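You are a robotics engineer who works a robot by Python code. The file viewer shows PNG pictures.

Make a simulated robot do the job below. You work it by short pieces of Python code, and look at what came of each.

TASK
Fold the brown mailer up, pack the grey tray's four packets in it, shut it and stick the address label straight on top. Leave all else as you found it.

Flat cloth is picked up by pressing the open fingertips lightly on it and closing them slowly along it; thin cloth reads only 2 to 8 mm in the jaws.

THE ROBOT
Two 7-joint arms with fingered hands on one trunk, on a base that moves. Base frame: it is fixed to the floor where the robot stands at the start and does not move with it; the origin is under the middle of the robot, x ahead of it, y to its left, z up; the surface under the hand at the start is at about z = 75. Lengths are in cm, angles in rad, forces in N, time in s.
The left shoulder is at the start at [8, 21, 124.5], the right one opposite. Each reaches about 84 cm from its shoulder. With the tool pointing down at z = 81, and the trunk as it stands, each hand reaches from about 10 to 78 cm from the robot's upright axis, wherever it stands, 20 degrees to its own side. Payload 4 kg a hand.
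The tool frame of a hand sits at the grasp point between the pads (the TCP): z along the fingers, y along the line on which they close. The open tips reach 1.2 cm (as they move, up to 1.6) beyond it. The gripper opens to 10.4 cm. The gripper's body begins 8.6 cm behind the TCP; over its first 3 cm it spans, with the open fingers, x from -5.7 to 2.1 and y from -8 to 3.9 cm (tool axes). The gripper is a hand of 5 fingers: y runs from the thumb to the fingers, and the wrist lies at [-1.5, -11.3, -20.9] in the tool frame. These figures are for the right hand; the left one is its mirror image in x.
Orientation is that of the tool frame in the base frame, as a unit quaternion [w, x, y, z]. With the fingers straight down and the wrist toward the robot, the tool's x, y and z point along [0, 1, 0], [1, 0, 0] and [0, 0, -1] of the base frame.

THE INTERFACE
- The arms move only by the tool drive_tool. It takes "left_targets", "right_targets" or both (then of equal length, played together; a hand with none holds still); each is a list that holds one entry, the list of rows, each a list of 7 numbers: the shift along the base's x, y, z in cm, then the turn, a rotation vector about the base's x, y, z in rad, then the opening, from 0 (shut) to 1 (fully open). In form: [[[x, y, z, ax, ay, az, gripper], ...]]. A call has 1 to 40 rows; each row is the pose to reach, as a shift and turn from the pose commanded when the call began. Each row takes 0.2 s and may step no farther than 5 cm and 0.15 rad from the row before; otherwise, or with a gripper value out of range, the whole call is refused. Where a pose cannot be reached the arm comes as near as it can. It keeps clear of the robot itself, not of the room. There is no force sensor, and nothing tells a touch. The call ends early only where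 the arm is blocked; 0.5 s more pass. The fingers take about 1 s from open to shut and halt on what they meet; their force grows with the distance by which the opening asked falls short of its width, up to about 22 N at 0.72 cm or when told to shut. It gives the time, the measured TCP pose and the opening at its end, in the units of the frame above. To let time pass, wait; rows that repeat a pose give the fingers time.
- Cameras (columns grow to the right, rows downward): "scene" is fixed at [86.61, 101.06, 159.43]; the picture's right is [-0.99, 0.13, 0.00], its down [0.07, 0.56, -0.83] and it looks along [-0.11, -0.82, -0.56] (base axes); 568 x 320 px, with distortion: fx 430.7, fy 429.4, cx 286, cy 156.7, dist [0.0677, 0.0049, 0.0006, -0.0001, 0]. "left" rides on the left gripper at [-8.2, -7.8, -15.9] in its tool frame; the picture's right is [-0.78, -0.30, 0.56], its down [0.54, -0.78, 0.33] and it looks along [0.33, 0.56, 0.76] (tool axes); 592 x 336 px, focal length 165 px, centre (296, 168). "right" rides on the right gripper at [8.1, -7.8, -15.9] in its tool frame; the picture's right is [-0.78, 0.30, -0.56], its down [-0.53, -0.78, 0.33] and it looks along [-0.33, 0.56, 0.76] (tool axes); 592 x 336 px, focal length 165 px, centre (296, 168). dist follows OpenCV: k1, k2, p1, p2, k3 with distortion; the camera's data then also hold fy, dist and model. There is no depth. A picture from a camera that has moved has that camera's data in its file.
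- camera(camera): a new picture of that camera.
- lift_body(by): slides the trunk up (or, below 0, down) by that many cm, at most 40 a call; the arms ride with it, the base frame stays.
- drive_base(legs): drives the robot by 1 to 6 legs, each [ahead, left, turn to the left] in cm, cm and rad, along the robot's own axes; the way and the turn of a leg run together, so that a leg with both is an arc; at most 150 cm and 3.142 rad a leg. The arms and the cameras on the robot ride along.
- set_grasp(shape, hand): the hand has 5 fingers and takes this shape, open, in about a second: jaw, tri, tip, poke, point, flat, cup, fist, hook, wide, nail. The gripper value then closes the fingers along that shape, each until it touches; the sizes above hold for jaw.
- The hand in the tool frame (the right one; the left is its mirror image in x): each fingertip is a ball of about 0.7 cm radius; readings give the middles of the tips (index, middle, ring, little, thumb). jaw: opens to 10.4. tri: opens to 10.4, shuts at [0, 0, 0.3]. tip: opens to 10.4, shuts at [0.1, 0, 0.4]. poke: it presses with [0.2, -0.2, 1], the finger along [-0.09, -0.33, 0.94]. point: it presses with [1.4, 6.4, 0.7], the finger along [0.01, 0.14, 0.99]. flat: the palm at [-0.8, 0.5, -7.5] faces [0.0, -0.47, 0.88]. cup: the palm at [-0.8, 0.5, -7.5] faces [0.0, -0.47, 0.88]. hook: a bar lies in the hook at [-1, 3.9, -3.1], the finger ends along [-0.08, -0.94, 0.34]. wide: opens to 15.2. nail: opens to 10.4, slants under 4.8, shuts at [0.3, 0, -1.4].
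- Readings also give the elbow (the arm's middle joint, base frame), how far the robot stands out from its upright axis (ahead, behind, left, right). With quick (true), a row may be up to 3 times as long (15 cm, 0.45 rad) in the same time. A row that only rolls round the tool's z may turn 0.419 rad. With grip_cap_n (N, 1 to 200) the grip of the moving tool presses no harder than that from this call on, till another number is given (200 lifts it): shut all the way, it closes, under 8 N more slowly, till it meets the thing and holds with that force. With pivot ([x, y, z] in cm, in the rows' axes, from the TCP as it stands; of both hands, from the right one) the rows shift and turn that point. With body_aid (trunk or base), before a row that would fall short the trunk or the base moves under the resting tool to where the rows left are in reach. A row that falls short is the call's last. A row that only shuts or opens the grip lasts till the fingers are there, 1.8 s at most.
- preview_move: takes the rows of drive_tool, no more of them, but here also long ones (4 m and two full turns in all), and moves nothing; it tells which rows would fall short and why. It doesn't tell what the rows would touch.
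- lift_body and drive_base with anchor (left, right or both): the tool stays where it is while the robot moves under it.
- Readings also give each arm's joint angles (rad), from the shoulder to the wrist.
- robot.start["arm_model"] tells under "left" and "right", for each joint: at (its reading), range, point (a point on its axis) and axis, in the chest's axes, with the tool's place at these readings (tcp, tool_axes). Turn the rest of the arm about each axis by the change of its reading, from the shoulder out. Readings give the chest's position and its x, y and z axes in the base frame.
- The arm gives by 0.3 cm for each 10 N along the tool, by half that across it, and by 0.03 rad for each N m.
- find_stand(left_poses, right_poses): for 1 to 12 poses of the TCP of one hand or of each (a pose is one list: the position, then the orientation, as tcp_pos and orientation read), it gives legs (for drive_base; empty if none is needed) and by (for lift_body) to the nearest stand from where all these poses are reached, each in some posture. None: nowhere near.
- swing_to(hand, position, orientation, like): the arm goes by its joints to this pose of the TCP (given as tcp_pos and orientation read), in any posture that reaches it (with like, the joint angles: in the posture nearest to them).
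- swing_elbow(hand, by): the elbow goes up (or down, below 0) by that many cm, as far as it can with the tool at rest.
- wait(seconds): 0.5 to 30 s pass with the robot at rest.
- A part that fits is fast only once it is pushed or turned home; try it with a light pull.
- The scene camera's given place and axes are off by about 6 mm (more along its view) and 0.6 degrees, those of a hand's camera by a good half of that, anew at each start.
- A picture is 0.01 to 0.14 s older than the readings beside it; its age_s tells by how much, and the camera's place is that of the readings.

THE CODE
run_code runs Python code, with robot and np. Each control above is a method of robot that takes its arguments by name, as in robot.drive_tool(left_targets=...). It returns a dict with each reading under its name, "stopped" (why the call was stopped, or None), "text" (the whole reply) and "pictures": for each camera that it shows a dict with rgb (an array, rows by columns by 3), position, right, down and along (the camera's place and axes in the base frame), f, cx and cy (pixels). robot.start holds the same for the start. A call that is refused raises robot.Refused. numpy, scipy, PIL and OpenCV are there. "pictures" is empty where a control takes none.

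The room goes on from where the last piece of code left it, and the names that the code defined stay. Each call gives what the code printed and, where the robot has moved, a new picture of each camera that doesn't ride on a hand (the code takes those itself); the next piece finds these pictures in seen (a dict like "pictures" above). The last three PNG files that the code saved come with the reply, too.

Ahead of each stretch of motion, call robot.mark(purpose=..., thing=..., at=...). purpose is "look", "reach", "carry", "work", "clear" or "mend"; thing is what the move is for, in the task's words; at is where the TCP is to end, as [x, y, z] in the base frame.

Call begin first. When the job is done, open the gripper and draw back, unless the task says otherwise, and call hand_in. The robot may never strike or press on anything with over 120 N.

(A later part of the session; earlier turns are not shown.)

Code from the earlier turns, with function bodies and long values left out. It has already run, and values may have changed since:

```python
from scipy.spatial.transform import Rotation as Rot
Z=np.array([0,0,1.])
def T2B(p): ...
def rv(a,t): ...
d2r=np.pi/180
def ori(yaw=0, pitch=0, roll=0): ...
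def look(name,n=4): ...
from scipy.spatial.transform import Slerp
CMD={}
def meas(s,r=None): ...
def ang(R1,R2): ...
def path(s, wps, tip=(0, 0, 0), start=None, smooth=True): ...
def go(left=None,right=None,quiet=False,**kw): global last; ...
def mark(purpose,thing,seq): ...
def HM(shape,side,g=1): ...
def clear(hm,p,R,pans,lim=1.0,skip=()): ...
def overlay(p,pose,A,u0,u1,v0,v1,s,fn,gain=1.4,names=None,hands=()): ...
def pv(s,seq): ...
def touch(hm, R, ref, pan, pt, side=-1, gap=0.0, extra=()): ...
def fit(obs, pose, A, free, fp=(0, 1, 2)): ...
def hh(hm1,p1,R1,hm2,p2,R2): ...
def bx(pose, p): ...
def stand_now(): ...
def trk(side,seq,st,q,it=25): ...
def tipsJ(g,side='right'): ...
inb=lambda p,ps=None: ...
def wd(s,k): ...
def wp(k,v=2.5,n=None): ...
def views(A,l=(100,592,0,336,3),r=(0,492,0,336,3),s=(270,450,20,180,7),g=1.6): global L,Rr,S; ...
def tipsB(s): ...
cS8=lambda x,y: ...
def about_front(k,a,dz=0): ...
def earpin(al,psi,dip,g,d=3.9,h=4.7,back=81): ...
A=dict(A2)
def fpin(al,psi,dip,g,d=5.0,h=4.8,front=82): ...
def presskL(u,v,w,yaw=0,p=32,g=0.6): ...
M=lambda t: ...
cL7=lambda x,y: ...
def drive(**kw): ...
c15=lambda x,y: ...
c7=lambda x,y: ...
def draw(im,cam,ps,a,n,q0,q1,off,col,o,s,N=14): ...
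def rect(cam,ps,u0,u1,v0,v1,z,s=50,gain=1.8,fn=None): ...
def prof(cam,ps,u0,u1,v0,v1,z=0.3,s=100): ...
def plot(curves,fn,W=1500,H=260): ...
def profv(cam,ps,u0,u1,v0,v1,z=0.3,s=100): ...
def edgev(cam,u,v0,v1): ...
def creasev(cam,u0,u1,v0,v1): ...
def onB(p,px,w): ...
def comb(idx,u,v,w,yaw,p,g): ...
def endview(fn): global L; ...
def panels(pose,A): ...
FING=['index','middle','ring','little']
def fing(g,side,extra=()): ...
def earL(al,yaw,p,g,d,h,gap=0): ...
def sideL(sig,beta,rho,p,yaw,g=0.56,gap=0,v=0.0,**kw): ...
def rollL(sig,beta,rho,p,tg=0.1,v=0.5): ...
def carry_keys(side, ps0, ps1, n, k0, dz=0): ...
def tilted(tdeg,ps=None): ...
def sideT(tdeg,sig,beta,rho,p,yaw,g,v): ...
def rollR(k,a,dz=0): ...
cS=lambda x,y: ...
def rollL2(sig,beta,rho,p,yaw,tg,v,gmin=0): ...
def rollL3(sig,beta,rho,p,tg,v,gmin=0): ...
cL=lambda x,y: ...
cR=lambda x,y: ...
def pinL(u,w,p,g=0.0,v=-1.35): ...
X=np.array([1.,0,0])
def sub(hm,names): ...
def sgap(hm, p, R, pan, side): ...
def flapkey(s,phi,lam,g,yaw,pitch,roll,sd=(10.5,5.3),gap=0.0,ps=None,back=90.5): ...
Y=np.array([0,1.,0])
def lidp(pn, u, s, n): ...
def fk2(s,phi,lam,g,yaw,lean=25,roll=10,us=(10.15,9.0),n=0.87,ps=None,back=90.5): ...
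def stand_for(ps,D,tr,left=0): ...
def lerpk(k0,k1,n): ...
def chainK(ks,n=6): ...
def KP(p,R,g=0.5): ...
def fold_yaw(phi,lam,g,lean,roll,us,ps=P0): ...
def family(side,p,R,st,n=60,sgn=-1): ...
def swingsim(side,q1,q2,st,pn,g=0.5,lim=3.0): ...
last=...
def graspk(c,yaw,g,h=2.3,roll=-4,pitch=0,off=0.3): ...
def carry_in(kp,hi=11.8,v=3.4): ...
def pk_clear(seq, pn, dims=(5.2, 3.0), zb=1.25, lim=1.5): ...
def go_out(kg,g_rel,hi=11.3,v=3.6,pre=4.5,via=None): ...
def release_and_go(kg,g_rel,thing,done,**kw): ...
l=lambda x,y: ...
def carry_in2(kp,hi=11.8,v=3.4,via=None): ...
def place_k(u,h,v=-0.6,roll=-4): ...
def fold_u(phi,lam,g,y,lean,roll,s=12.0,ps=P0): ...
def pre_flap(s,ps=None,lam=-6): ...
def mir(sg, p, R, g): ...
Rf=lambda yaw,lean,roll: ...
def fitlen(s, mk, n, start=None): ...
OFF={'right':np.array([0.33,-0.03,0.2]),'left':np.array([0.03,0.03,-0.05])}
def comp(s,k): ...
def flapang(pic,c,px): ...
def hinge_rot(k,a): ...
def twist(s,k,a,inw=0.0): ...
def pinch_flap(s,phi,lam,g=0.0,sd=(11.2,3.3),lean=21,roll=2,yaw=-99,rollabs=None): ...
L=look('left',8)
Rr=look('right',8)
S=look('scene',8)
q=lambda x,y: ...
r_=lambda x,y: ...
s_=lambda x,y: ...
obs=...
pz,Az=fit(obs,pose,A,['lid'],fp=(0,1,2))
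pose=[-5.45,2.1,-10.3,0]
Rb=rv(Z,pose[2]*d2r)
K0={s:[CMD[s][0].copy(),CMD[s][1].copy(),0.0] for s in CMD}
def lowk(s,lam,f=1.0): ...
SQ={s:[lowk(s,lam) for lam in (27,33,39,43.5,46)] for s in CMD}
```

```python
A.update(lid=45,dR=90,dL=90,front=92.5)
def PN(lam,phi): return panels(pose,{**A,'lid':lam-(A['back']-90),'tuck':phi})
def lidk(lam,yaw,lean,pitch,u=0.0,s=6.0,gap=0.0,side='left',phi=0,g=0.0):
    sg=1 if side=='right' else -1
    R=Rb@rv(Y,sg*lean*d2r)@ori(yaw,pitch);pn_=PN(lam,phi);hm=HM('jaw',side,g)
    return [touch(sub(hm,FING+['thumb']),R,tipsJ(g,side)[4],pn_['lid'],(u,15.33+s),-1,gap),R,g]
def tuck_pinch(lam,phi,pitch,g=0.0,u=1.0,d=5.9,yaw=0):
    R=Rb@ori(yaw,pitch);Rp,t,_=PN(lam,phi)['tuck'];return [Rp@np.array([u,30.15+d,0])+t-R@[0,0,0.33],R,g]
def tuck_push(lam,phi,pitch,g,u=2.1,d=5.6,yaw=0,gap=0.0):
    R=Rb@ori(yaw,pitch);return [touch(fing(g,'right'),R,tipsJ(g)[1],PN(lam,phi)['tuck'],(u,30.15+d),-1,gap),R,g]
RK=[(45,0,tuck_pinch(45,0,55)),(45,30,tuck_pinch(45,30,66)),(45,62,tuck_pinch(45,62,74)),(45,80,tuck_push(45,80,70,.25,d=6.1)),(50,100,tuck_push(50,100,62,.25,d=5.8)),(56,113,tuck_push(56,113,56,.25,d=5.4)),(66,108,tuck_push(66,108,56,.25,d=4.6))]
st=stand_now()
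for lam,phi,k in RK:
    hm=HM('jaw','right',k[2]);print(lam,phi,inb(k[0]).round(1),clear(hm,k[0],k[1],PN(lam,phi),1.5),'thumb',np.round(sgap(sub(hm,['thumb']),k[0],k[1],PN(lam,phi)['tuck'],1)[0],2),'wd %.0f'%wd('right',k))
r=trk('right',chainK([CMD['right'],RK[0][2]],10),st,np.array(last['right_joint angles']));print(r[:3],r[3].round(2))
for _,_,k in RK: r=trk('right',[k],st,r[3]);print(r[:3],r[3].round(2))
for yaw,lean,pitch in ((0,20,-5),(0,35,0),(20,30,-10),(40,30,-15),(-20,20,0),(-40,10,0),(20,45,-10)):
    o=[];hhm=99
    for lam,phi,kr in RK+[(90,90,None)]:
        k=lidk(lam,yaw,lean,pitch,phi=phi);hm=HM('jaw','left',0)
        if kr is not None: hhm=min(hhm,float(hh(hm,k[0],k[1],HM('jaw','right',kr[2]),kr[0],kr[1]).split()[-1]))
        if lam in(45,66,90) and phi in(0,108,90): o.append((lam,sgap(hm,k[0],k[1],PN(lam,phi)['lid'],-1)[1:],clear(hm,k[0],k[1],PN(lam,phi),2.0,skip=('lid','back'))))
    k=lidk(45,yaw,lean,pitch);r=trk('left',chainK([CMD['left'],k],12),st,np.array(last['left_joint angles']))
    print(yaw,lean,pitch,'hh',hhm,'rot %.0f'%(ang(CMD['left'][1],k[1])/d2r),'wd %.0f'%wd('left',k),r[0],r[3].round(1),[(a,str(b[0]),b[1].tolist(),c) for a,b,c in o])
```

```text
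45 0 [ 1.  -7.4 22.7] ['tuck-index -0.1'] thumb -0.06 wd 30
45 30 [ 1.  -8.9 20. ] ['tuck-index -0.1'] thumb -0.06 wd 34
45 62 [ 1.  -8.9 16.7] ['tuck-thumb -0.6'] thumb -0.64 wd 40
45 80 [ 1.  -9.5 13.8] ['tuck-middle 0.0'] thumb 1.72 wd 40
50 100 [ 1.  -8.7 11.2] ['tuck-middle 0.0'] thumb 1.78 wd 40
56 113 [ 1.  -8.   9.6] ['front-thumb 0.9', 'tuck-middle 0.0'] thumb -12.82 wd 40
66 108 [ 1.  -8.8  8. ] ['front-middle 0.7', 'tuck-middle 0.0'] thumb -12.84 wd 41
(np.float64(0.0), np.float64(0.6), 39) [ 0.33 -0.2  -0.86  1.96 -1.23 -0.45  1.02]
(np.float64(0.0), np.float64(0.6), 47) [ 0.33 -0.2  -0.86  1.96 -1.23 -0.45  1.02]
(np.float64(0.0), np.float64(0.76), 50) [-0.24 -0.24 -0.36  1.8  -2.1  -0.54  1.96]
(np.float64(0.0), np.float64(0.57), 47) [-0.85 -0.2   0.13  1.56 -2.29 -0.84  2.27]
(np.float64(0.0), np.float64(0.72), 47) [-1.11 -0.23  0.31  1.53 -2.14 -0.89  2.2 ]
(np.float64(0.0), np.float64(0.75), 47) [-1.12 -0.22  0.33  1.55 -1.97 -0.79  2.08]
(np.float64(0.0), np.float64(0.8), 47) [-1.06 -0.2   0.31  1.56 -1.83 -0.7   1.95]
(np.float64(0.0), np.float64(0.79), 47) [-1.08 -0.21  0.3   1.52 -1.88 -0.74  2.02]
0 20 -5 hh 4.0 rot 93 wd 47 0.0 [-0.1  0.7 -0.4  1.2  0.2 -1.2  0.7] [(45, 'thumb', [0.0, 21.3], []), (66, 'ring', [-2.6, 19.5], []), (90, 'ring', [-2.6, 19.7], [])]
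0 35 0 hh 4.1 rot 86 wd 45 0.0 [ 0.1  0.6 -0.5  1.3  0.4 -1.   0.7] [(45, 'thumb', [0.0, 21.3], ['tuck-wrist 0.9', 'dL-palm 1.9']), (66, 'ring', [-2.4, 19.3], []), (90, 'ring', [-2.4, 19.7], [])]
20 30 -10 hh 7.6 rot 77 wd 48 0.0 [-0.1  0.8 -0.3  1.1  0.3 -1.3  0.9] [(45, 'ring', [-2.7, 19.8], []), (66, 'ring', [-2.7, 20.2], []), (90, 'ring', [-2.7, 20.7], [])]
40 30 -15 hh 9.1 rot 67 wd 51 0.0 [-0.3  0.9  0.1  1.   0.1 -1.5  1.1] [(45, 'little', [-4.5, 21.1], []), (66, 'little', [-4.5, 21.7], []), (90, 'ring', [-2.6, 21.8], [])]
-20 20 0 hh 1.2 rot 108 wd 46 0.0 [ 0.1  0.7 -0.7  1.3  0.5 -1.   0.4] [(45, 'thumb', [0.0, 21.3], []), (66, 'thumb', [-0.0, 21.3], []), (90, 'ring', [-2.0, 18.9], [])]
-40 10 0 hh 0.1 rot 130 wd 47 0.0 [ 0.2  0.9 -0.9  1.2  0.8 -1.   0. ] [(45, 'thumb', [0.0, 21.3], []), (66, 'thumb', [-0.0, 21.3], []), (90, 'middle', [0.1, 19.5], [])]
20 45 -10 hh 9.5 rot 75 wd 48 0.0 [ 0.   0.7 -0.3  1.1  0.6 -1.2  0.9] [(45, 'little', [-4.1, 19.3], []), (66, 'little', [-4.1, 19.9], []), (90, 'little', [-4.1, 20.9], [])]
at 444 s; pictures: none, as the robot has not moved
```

```python
for yaw,lean,pitch in ((20,10,-5),(20,15,0),(30,10,-5),(30,15,0),(15,15,-5),(25,8,-12),(40,10,-5),(30,20,5)):
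    o=[];hhm=99
    for lam,phi,kr in RK+[(90,90,None)]:
        k=lidk(lam,yaw,lean,pitch,phi=phi);hm=HM('jaw','left',0)
        if kr is not None: hhm=min(hhm,float(hh(hm,k[0],k[1],HM('jaw','right',kr[2]),kr[0],kr[1]).split()[-1]))
        if lam in(45,66,90) and phi in(0,108,90): o.append((lam,[round(float(sgap(sub(hm,[f]),k[0],k[1],PN(lam,phi)['lid'],-1)[0]),1) for f in ['thumb']+FING],clear(hm,k[0],k[1],PN(lam,phi),2.0,skip=('lid','back'))))
    k=lidk(45,yaw,lean,pitch);r=trk('left',chainK([CMD['left'],k],12),st,np.array(last['left_joint angles']))
    print(yaw,lean,pitch,'hh',hhm,'rot %.0f'%(ang(CMD['left'][1],k[1])/d2r),'wd %.0f'%wd('left',k),r[0],r[3].round(1),o)
```

```text
20 10 -5 hh 2.7 rot 82 wd 49 0.0 [-0.6  0.8  0.3  1.1 -0.4 -1.4  0.8] [(45, [-0.0, 0.9, 0.3, 0.1, 0.6], []), (66, [0.1, 0.5, 0.0, -0.0, 0.7], []), (90, [0.5, 0.2, -0.0, 0.1, 1.0], [])]
20 15 0 hh 1.6 rot 78 wd 48 0.0 [-0.5  0.8  0.1  1.2 -0.4 -1.4  0.9] [(45, [-0.0, 1.1, 0.3, 0.0, 0.3], []), (66, [0.2, 0.8, 0.2, -0.0, 0.5], []), (90, [0.5, 0.4, -0.0, -0.0, 0.7], [])]
30 10 -5 hh 2.7 rot 74 wd 50 0.0 [-0.7  0.9  0.6  1.  -0.7 -1.4  0.9] [(45, [0.2, 1.1, 0.4, -0.0, 0.3], []), (66, [0.3, 0.7, 0.1, -0.0, 0.6], []), (90, [0.5, 0.2, -0.0, 0.1, 1.0], [])]
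30 15 0 hh 1.8 rot 71 wd 49 0.0 [-0.7  0.9  0.5  1.1 -0.6 -1.4  0.9] [(45, [0.3, 1.3, 0.5, -0.0, 0.1], []), (66, [0.4, 0.9, 0.2, -0.0, 0.5], []), (90, [0.5, 0.4, -0.0, -0.0, 0.8], [])]
15 15 -5 hh 3.5 rot 83 wd 48 0.0 [-0.4  0.8 -0.   1.1 -0.1 -1.4  0.8] [(45, [-0.0, 1.0, 0.4, 0.1, 0.6], []), (66, [0.2, 0.7, 0.1, -0.0, 0.6], []), (90, [0.6, 0.4, 0.0, -0.0, 0.7], [])]
25 8 -12 hh 4.6 rot 81 wd 52 0.0 [-0.6  1.   0.5  0.9 -0.6 -1.5  0.8] [(45, [0.1, 0.9, 0.2, -0.0, 0.4], []), (66, [0.3, 0.5, 0.0, -0.0, 0.7], []), (90, [0.6, 0.2, -0.0, 0.1, 1.0], [])]
40 10 -5 hh 3.0 rot 68 wd 52 0.0 [-0.8  1.1  0.9  0.9 -1.1 -1.4  1. ] [(45, [0.6, 1.4, 0.5, -0.0, 0.1], []), (66, [0.5, 0.9, 0.2, -0.0, 0.5], []), (90, [0.5, 0.2, -0.0, 0.1, 1.1], [])]
30 20 5 hh 0.8 rot 67 wd 47 0.0 [-0.7  0.8  0.4  1.2 -0.6 -1.4  1. ] [(45, [0.4, 1.5, 0.6, -0.0, -0.0], []), (66, [0.6, 1.2, 0.4, -0.0, 0.3], []), (90, [0.6, 0.6, 0.1, -0.0, 0.6], [])]
at 444 s; pictures: none, as the robot has not moved
```

```python
LY=(15,12,-9)
def slerpR(R0,R1,t): return Slerp([0,1],Rot.from_matrix([R0,R1]))(t).as_matrix()
kL=comp('left',lidk(45,*LY,gap=0.05))
p0,R0,_=CMD['left'];zax=R0[:,2]
w=[wp([p0-zax*1.2+Z*0.3,R0,0.22],1.0,2),wp([p0-zax*5.0+Rb@[-0.3,0,0.0],slerpR(R0,kL[1],0.08),0.22],2.2),
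   wp([bx(pose,(-17,-4.5,18.5)),slerpR(R0,kL[1],0.4),0.1],3),wp([bx(pose,(-13.5,2.0,20.5)),slerpR(R0,kL[1],0.72),0.0],3),wp([kL[0]+Rb@[-3.0,0.8,3.0],slerpR(R0,kL[1],0.97),0],3),wp(kL,1.3)]
sl=path('left',w);print(len(sl),pv('left',sl))
pn=PN(45,0);hr=HM('jaw','right',0.03)
for k in sl:
    hm=HM('jaw','left',k[2]);print(inb(k[0]).round(1),round(k[2],2),clear(hm,k[0],k[1],pn,1.2,skip=('eFL','iL')),hh(hm,k[0],k[1],hr,*meas('right')))
```

```text
19 every row is in reach
[-10.2  -4.3  12.7] 0.1 ['front-little 1.1', 'dL-middle -0.8', 'sL-little 1.1', 'tL-little 1.1'] wrist/wrist 4.1
[-10.5  -4.9  13.3] 0.21 ['dL-middle -0.0'] wrist/wrist 4.4
[-11.1  -6.5  14.2] 0.22 ['dL-index 1.1'] wrist/wrist 5.9
[-12.2  -7.8  15.3] 0.22 [] wrist/wrist 8.2
[-13.7  -7.5  16.3] 0.18 [] wrist/wrist 10.9
[-15.3  -6.6  17.2] 0.15 [] wrist/wrist 13.8
[-16.6  -5.3  18. ] 0.12 [] wrist/wrist 16.4
[-17.   -4.   18.7] 0.09 [] wrist/wrist 18.2
[-16.6  -2.1  19.5] 0.06 [] wrist/wrist 19.4
[-15.5  -0.1  20.1] 0.04 [] cam/cam 20.1
[-14.1   1.6  20.5] 0.01 [] cam/cam 19.3
[-12.3   2.6  20.3] 0.0 [] cam/cam 18.0
[-9.6  3.6 19.3] 0.0 [] cam/cam 15.9
[-6.6  4.6 17.9] 0.0 [] cam/cam 13.8
[-4.1  5.3 16.5] 0.0 [] cam/cam 12.4
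[-2.7  5.6 15.4] 0.0 [] cam/cam 11.7
[-1.6  5.5 14.5] 0.0 [] cam/cam 11.1
[-0.7  5.2 13.7] 0.0 ['lid-thumb 1.0'] cam/cam 10.4
[-0.3  4.7 12.9] 0.0 ['lid-thumb 0.1'] cam/cam 9.6
at 444 s; pictures: scene
```

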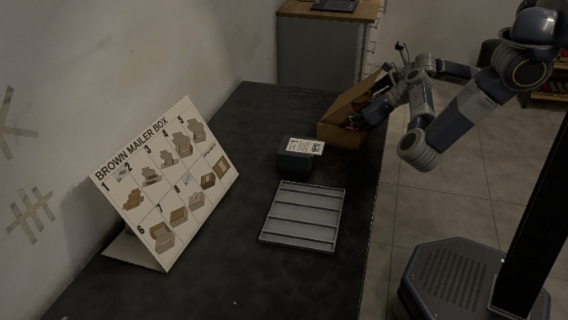

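```python
w[0]=wp([p0-zax*1.2+Z*0.3,R0,0.28],1.4);w[1]=wp([p0-zax*5.0+Rb@[-0.4,0,0.0],slerpR(R0,kL[1],0.08),0.26],2.2)
sl=[[p0,R0,0.28]]+path('left',w,start=[p0,R0,0.28]);print(len(sl),pv('left',sl))
mark('reach','brown mailer: hold the lid down',sl)
go(sl,None)
print(tipsB('left'),tipsB('right'))
views(A,l=(150,500,60,336,3.2),r=(150,370,60,336,3.5),s=(290,400,40,160,8),g=1.8)
```

```text
19 every row is in reach
stopped: None t 448.9
left [-4.74  6.75 13.06] y [-0.05  0.98 -0.2 ] z [ 0.21 -0.19 -0.96] w 0.0 q [ 0.11  1.14 -1.2   1.08  0.66 -1.33  1.29] elb [-38. -12.  32.]
right [ 3.78 -3.44 12.38] y [ 0.94 -0.   -0.34] z [-0.2   0.79 -0.58] w 0.47 q [ 0.72  0.35 -1.33  1.81 -0.35 -1.39  2.43] elb [  9. -46.  16.]
left err [0.14 0.   0.15] 0.004 tips [[-0.68, 0.51, 0.47], [1.12, 0.38, 0.25], [2.72, 0.38, 0.11], [4.26, 0.63, -1.16], [0.0, -0.15, 0.17]]
right err [0.44 0.06 0.21] 0.009 tips [[0.67, 0.96, 0.43], [-0.96, 1.11, 0.51], [-2.77, 0.54, 0.16], [-4.23, 0.62, -1.25], [0.05, -0.54, 0.1]]
[[ 0.51  5.3  12.64]
 [-1.22  4.74 12.52]
 [-2.76  4.34 12.33]
 [-4.58  4.36 13.19]
 [-0.06  4.54 12.93]] [[10.92 -2.89 12.31]
 [10.77 -3.86 11.  ]
 [10.08 -5.39 10.04]
 [10.41 -7.37  9.74]
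 [ 9.54 -3.79 12.54]]
at 449 s; pictures: scene, a.png, b.png, c.png
```

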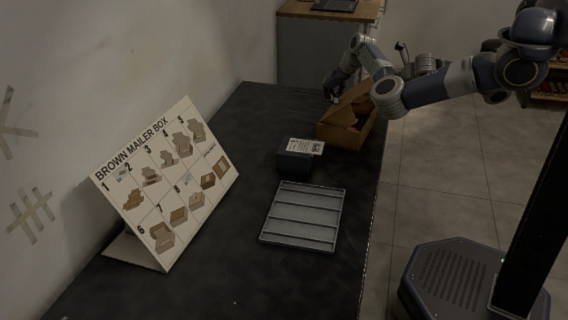

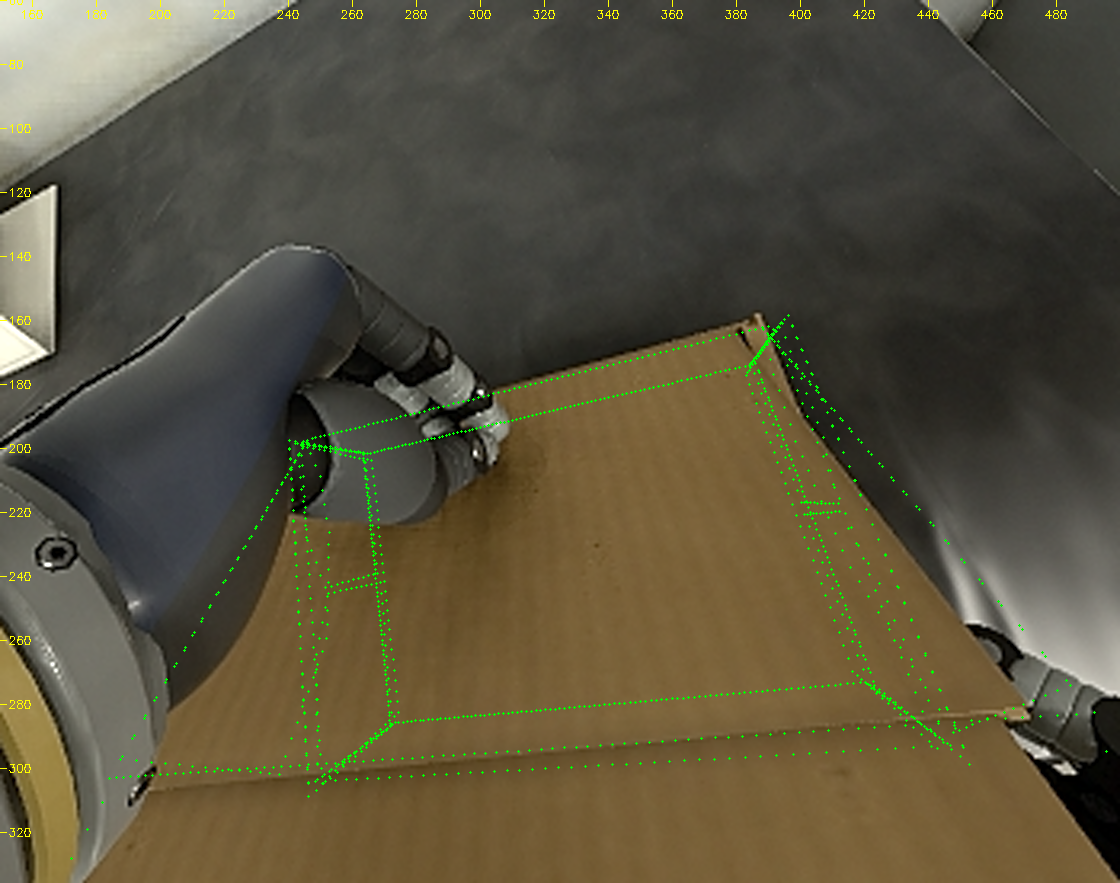

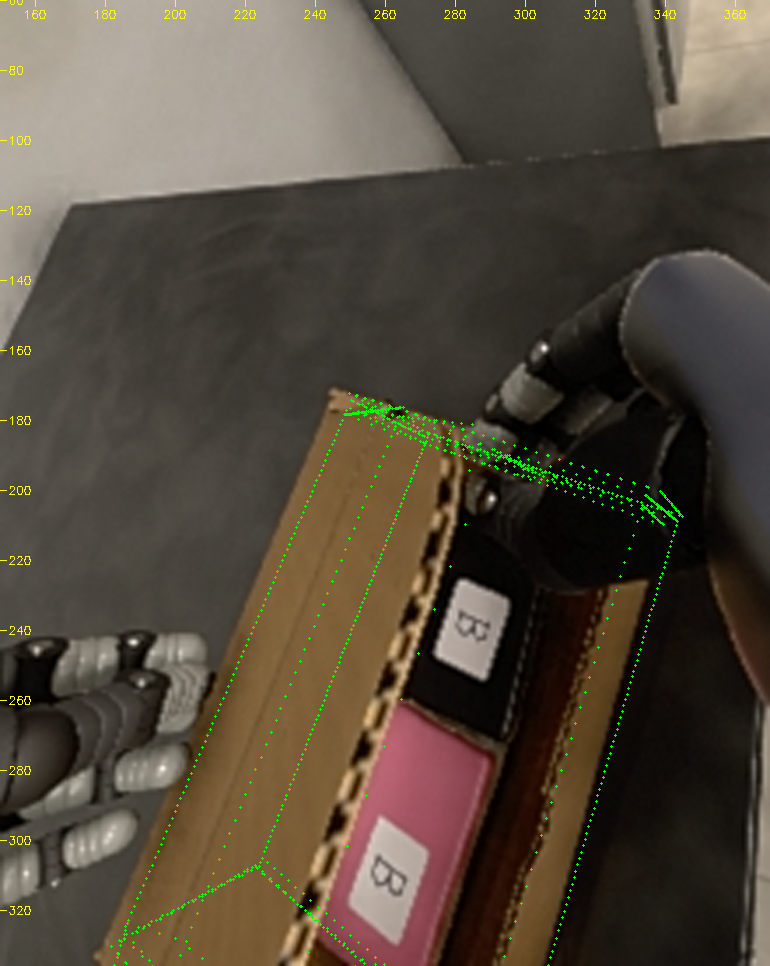

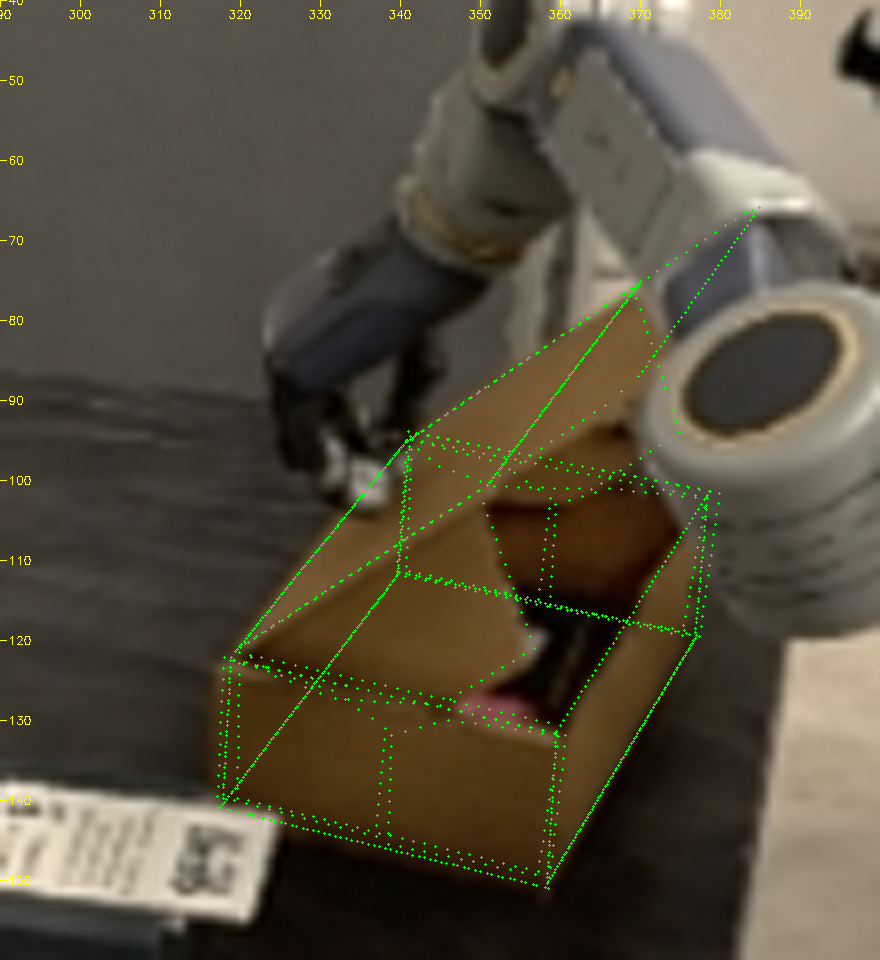

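```python
pose=[*map(float,bx(pose,(-0.4,0.15,0))[:2]),pose[2],0];A.update(lid=45.5)
kT=comp('right',tuck_pinch(45.5,0,55,g=0.36,u=1.2))
p0,R0,_=CMD['right'];zax=R0[:,2];zt=kT[1][:,2]
w=[wp([p0-zax*1.2+Z*0.3,R0,0.28],1.4),wp([p0-zax*5.2+Rb@[0.2,0,0.0],slerpR(R0,kT[1],0.1),0.28],2.2),
   wp([bx(pose,(8.5,-13.2,19.3)),slerpR(R0,kT[1],0.5),0.3],3),wp([kT[0]-zt*4.6+Rb@[1.0,0,-0.2],slerpR(R0,kT[1],0.9),0.4],3),wp([kT[0]-zt*2.4,kT[1],0.4],2),wp(kT,1.3)]
sr=[[p0,R0,0.28]]+path('right',w,start=[p0,R0,0.28]);print(len(sr),pv('right',sr))
pn=PN(45.5,0);hl_=HM('jaw','left',0)
for k in sr:
    hm=HM('jaw','right',k[2]);p=k[0]+OFF['right'];print(inb(p).round(1),round(k[2],2),clear(hm,p,k[1],pn,1.3,skip=('eFR','iR')),hh(hm,p,k[1],hl_,*meas('left')))
```

```text
18 every row is in reach
[10.4 -4.1 12.4] 0.28 ['front-little 0.7', 'dR-middle 0.2', 'sR-little 0.5', 'tR-little 0.5'] thumb/thumb 9.6
[10.8 -4.9 13.3] 0.28 ['dR-middle 0.6'] thumb/thumb 10.5
[11.7 -6.5 14.4] 0.28 [] cam/wrist 11.4
[12.4 -8.1 15.5] 0.28 [] cam/wrist 12.4
[12.3 -9.3 16.3] 0.28 [] cam/wrist 12.9
[ 11.8 -10.6  17. ] 0.29 [] cam/wrist 13.6
[ 11.  -11.7  17.7] 0.29 [] cam/wrist 14.5
[ 10.1 -12.6  18.5] 0.3 [] cam/wrist 15.5
[  9.1 -13.1  19.2] 0.3 [] index/cam 14.9
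[  8.1 -13.2  20.2] 0.31 [] index/cam 13.8
[  6.8 -13.1  21.5] 0.33 [] index/wrist 12.3
[  5.4 -12.9  22.8] 0.35 [] index/wrist 10.4
[  4.1 -12.4  24. ] 0.37 [] index/wrist 8.3
[  2.9 -11.8  24.8] 0.39 [] index/wrist 6.5
[  2. -11.  25.] 0.4 [] index/wrist 5.1
[ 1.2 -9.6 24. ] 0.4 [] index/wrist 3.9
[ 1.1 -8.5 23.3] 0.38 [] index/wrist 3.4
[ 1.2 -7.5 22.6] 0.36 [] index/wrist 3.2
at 449 s; pictures: scene
```

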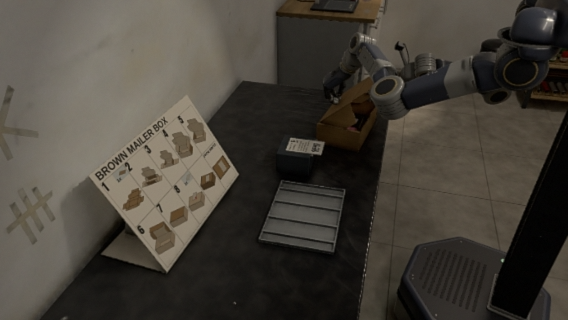

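```python
mark('reach','brown mailer: tuck flap',sr)
go(None,sr)
print(tipsB('left'),tipsB('right'))
views(A,l=(150,500,60,336,3.2),r=(100,450,60,336,3.2),s=(290,400,40,160,8),g=1.8)
```

```text
stopped: None t 453.8
left [-4.76  6.74 13.02] y [-0.05  0.98 -0.21] z [ 0.21 -0.19 -0.96] w 0.0 q [ 0.12  1.15 -1.23  1.08  0.69 -1.32  1.3 ] elb [-38. -12.  32.]
right [-5.88 -5.07 22.55] y [0.11 0.56 0.82] z [ 0.15  0.8  -0.58] w 3.91 q [ 0.82  0.65 -1.99  1.96 -0.99 -1.23  1.5 ] elb [ 18. -43.  21.]
left err [ 0.12 -0.01  0.11] 0.004 tips [[-0.68, 0.51, 0.47], [1.1, 0.35, 0.39], [2.68, 0.42, 0.04], [4.26, 0.63, -1.16], [0.09, -0.23, 0.39]]
right err [0.43 0.19 0.16] 0.01 tips [[0.59, 2.67, 0.34], [-1.15, 2.48, 0.4], [-2.84, 2.75, 0.04], [-4.18, 2.92, -1.28], [-0.03, -2.59, 0.13]]
[[ 0.89  5.13 12.6 ]
 [-0.77  4.52 12.36]
 [-2.36  4.23 12.36]
 [-4.19  4.2  13.16]
 [ 0.31  4.23 12.68]] [[ 0.7  -5.47 24.54]
 [ 2.43 -5.54 24.34]
 [ 4.13 -5.69 24.75]
 [ 5.47 -6.68 25.64]
 [ 1.26 -8.67 20.36]]
at 454 s; pictures: scene, a.png, b.png, c.png
```

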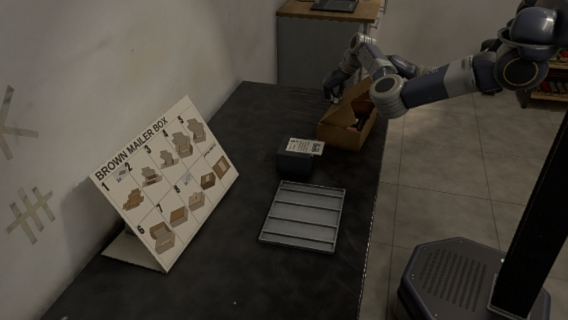

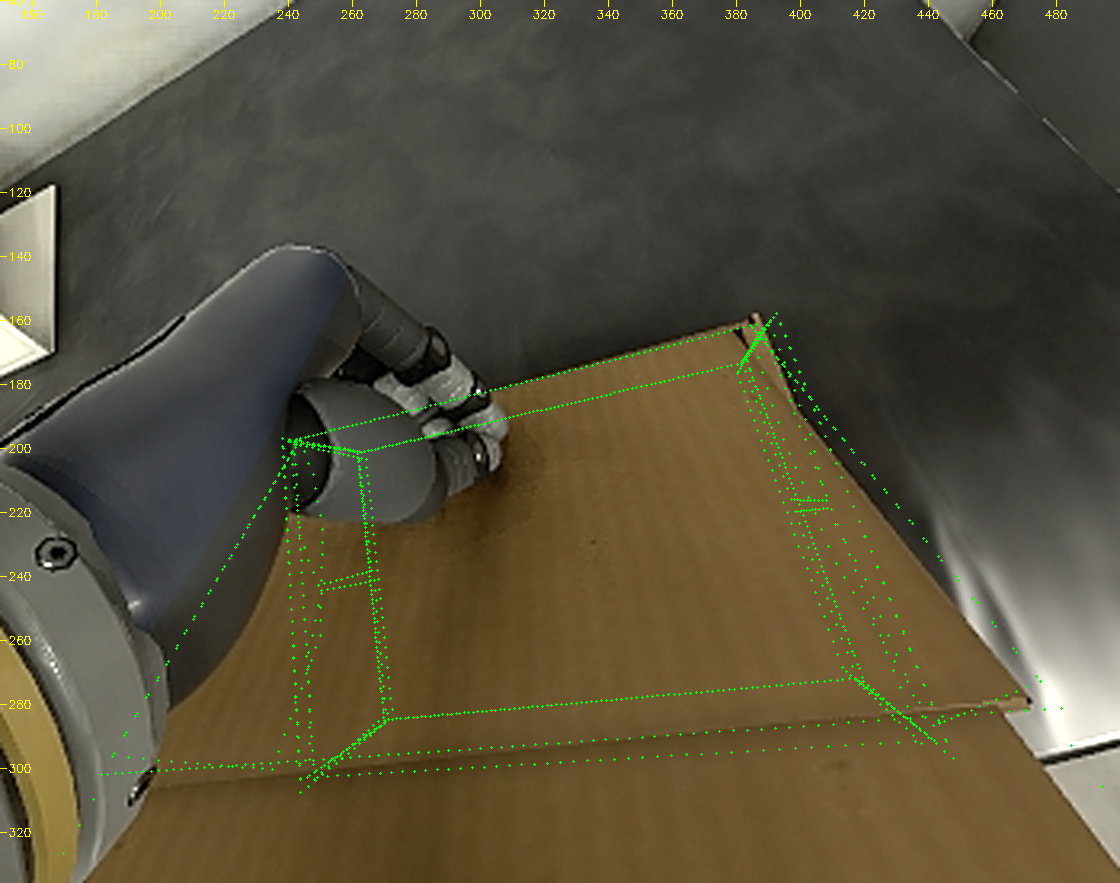

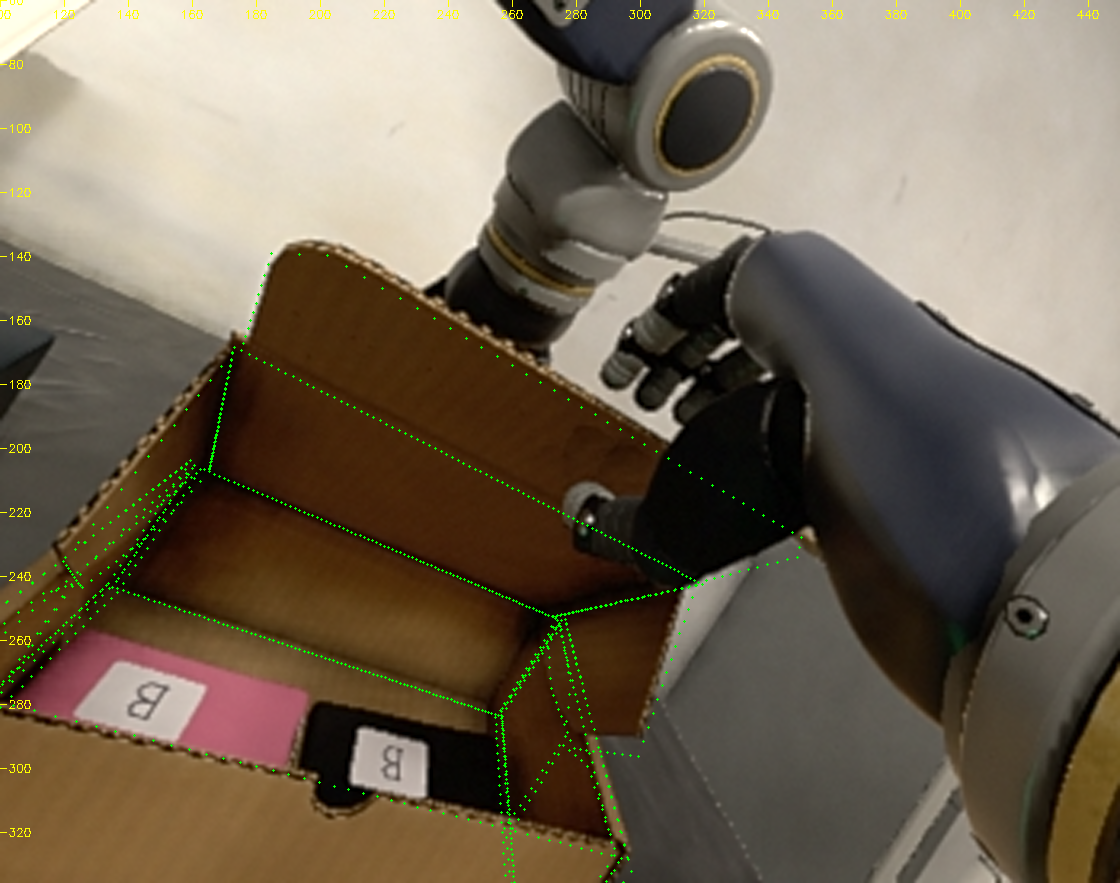

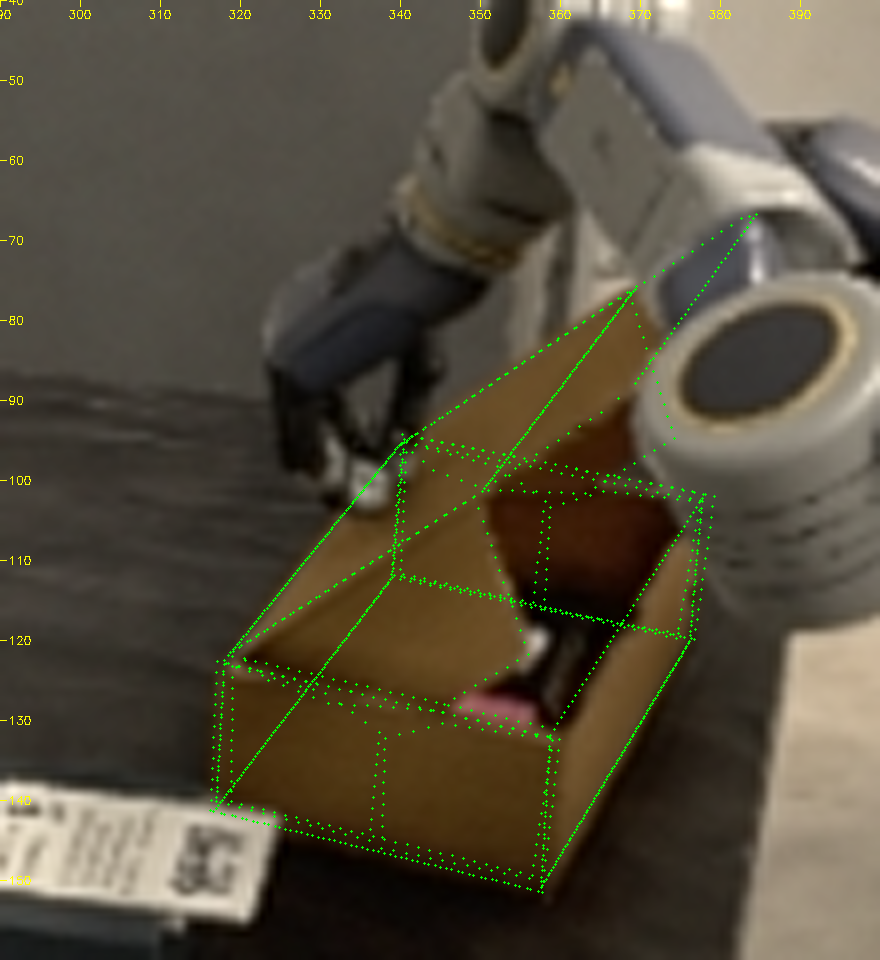

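```python
OFF['right']=np.array([0.4,0.12,0.17]);LM=44.5
k0=comp('right',tuck_pinch(LM,0,55,g=0.0,u=1.2))
ks=[tuck_pinch(LM,15,61,u=1.2),tuck_pinch(LM,32,68,u=1.2),tuck_pinch(LM,50,75,u=1.2),tuck_push(LM,64,76,0.1,u=2.3,d=5.8),tuck_push(LM,76,73,0.2,u=2.3,d=6.0),tuck_push(LM,86,69,0.27,u=2.3,d=6.0)]
for k,phi in zip(ks,(15,32,50,64,76,86)):
    hm=HM('jaw','right',max(k[2],0.03));print(phi,inb(k[0]).round(1),'thumb',np.round(sgap(sub(hm,['thumb']),k[0],k[1],PN(LM,phi)['tuck'],1)[0],2),'fing',np.round(sgap(fing(max(k[2],.03),'right'),k[0],k[1],PN(LM,phi)['tuck'],-1)[0],2))
first=[[CMD['right'][0],CMD['right'][1],0.0]]
sr=first+path('right',[wp(comp('right',k),1.0,1.7) for k in ks],start=first[0]);print(len(sr),pv('right',sr))
mark('work','brown mailer: fold the tuck flap',sr)
go(None,sr,grip_cap_n=12)
print(tipsB('left'),tipsB('right'))
A.update(lid=LM-0.5,tuck=86)
views(A,l=(150,500,60,336,3.2),r=(100,450,60,336,3.2),s=(290,400,40,160,8),g=1.8)
```

```text
15 [ 1.2 -8.2 21.6] thumb 0.11 fing 0.01
32 [ 1.2 -8.9 20. ] thumb 0.09 fing -0.01
50 [ 1.2 -9.1 18.1] thumb -0.16 fing -0.07
64 [ 1.2 -9.3 16.3] thumb 0.24 fing -0.03
76 [ 1.2 -9.3 14.6] thumb 1.16 fing -0.03
86 [ 1.2 -9.1 13.4] thumb 1.84 fing -0.03
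12 every row is in reach
stopped: None t 458.1
left [-4.87  6.77 12.86] y [-0.05  0.98 -0.21] z [ 0.21 -0.19 -0.96] w 0.0 q [ 0.12  1.15 -1.23  1.08  0.68 -1.32  1.3 ] elb [-38. -12.  32.]
right [-6.35 -6.69 13.4 ] y [0.07 0.35 0.93] z [ 0.17  0.92 -0.36] w 3.23 q [ 0.82  0.57 -2.26  1.52 -1.5  -1.4   2.05] elb [ 16. -44.  20.]
left err [ 0.01  0.02 -0.05] 0.003 tips [[-0.74, 0.35, 0.41], [1.04, 0.39, 0.28], [2.7, 0.27, -0.09], [4.26, 0.63, -1.16], [0.09, -0.1, 0.08]]
right err [0.31 0.26 0.21] 0.008 tips [[0.59, 2.24, 0.44], [-1.11, 2.33, 0.39], [-2.77, 2.34, 0.07], [-4.32, 2.24, -1.18], [-0.01, -2.23, 0.3]]
[[ 0.86  5.01 12.54]
 [-0.86  4.6  12.3 ]
 [-2.49  4.11 12.35]
 [-4.31  4.21 12.99]
 [ 0.09  4.42 12.79]] [[ 0.51 -7.74 15.34]
 [ 2.22 -7.77 15.44]
 [ 3.87 -8.08 15.55]
 [ 5.42 -9.29 15.9 ]
 [ 1.09 -9.47 11.21]]
at 458 s; pictures: scene, a.png, b.png, c.png
```

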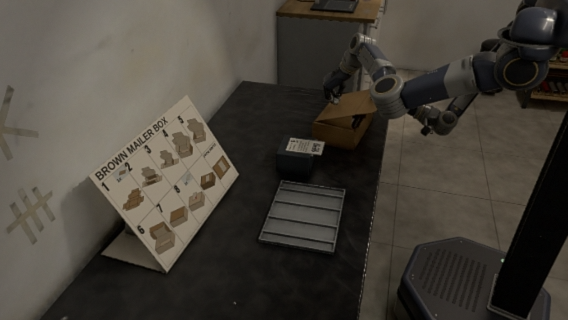

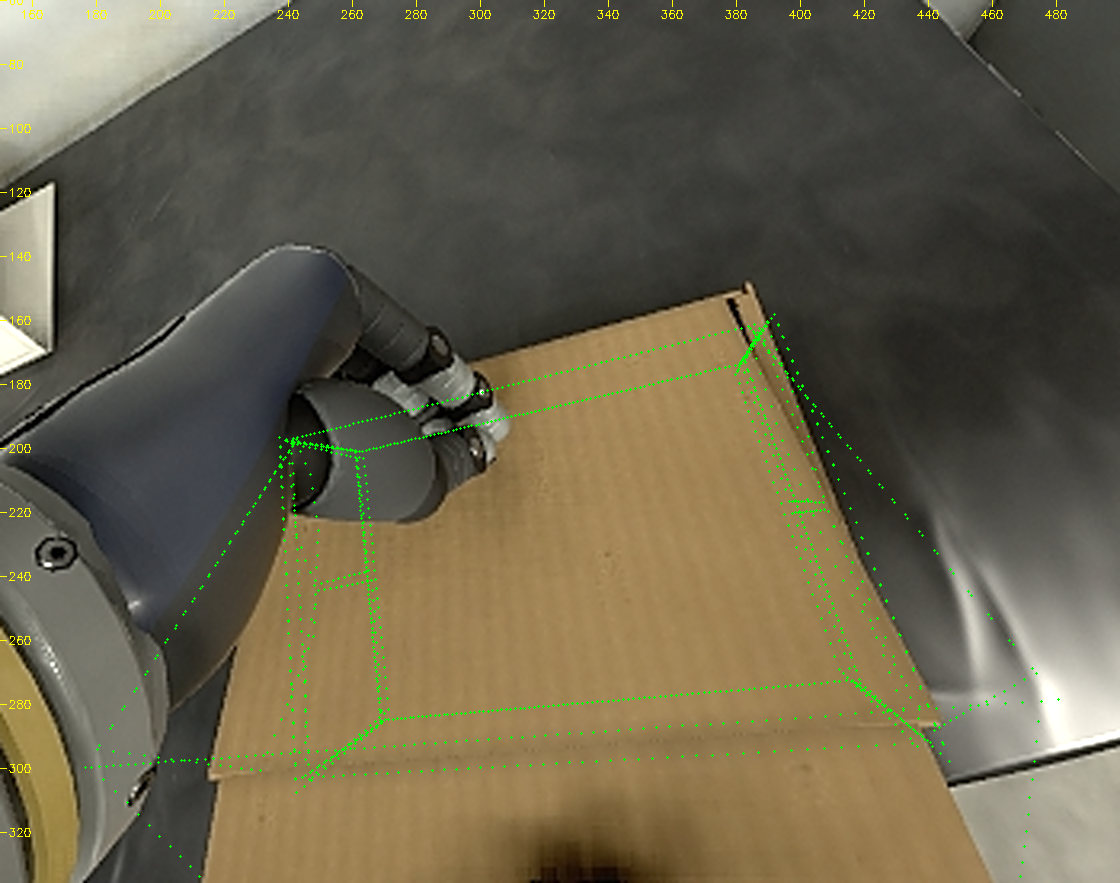

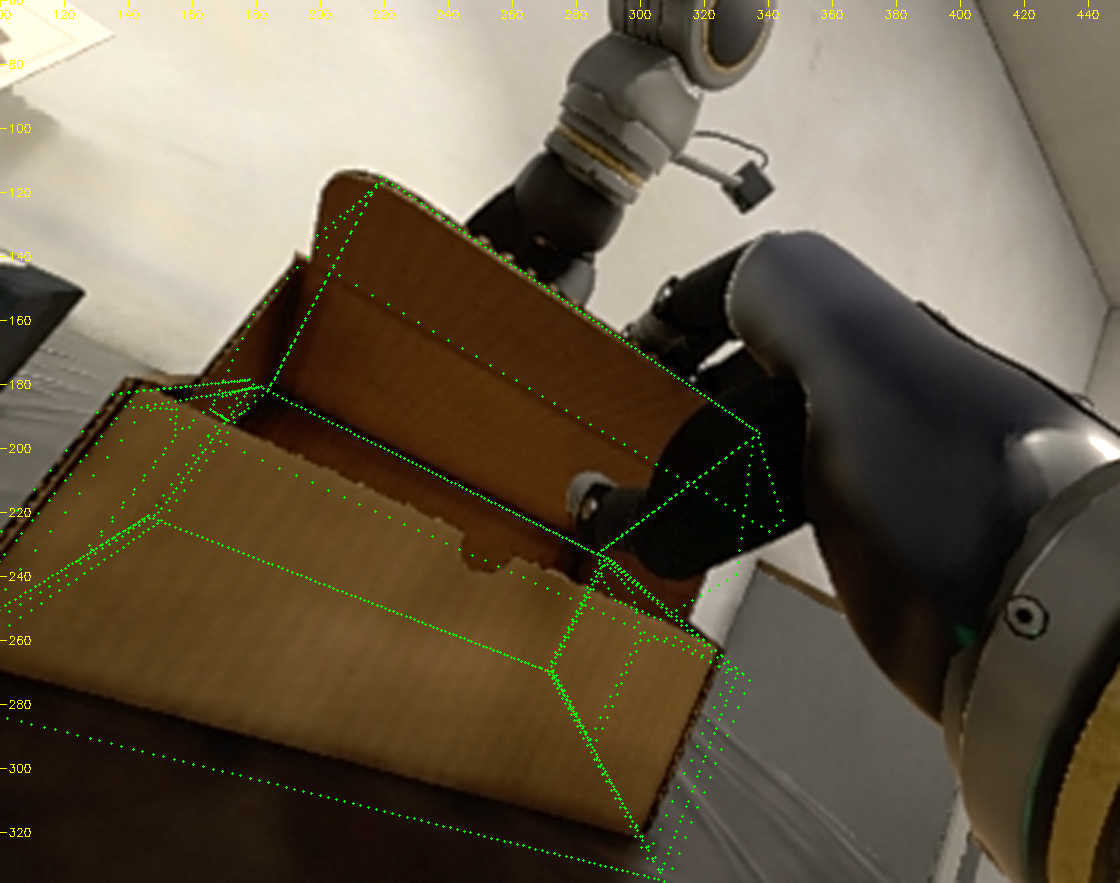

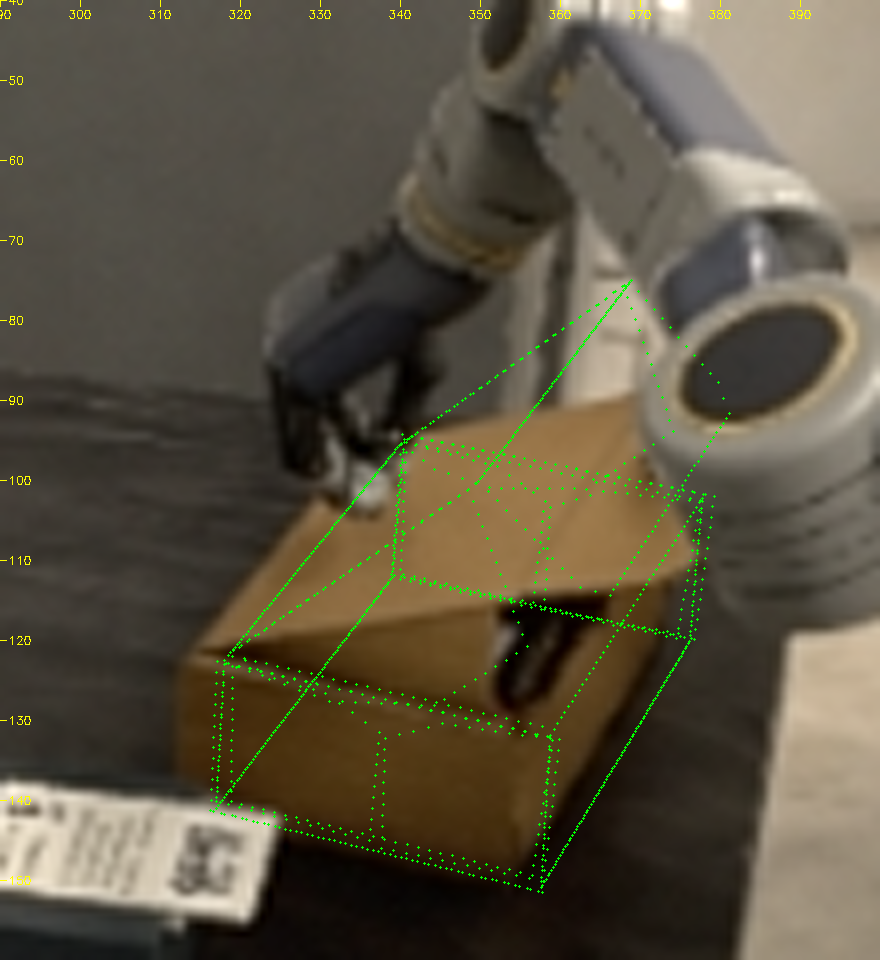

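```python
L=look('left',6);Rr=look('right',6);S=look('scene',6)
q=lambda x,y:(150+x/3.2,60+y/3.2);r_=lambda x,y:(100+x/3.2,60+y/3.2);s_=lambda x,y:(290+x/8,40+y/8)
obs=[(L,'lid',(11.05,30.15),q(938,724)),(L,'lid',(-11.05,30.15),q(210,778)),(L,'tR',(19.8,7.75),q(751,284)),(Rr,'lid',(-11.05,30.15),r_(297,255)),(Rr,'tL',(-19.8,-7.75),r_(128,380)),(Rr,'tR',(19.8,-7.75),r_(724,652)),(Rr,'base',(12.2,-7.7),r_(642,836)),
(Rr,'tuck',(-9.3,37.55),r_(360,171)),(S,'tL',(-19.8,7.75),s_(180,662)),(S,'base',(-12.2,-7.7),s_(515,897)),(S,'tuck',(-10.6,36.3),s_(680,572))]
pz,Az=fit(obs,pose,{**A,'lid':70,'tuck':5},['lid','tuck'],fp=(0,1,2));print(np.round(pose,2))
overlay(L,pz,Az,150,500,100,336,3,'a.png',1.6);overlay(Rr,pz,Az,60,400,90,336,3.2,'b.png',1.8);overlay(S,pz,Az,300,390,70,160,9,'c.png',1.8)
p,R=meas('right');Rp,t,_=panels(pz,Az)['tuck'];tp=(p+np.array(last['right_fingertips'])@R.T-t)@Rp;print([(round(a,1),round(b-30.15,1),round(c,2)) for a,b,c in tp.tolist()])
```

```text
pose [-6.01  3.77 -9.75  0.  ] {'lid': np.float64(66.5), 'tuck': np.float64(6.7)} res [ 0.8 -2.2 -1.1 -1.6 -0.1  0.2 -2.3  0.3 -4.1  1.2  0.1  2.5  0.3  4.1
  2.4  1.8  0.6 -0.  -0.7 -0.8 -3.   1.8]
[ -5.82   2.32 -10.3    0.  ]
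[(0.9, 3.4, -0.74), (2.6, 3.4, -0.82), (4.2, 3.8, -0.84), (5.8, 5.1, -0.82), (1.4, 3.9, 3.71)]
at 458 s; pictures: a.png, b.png, c.png
```

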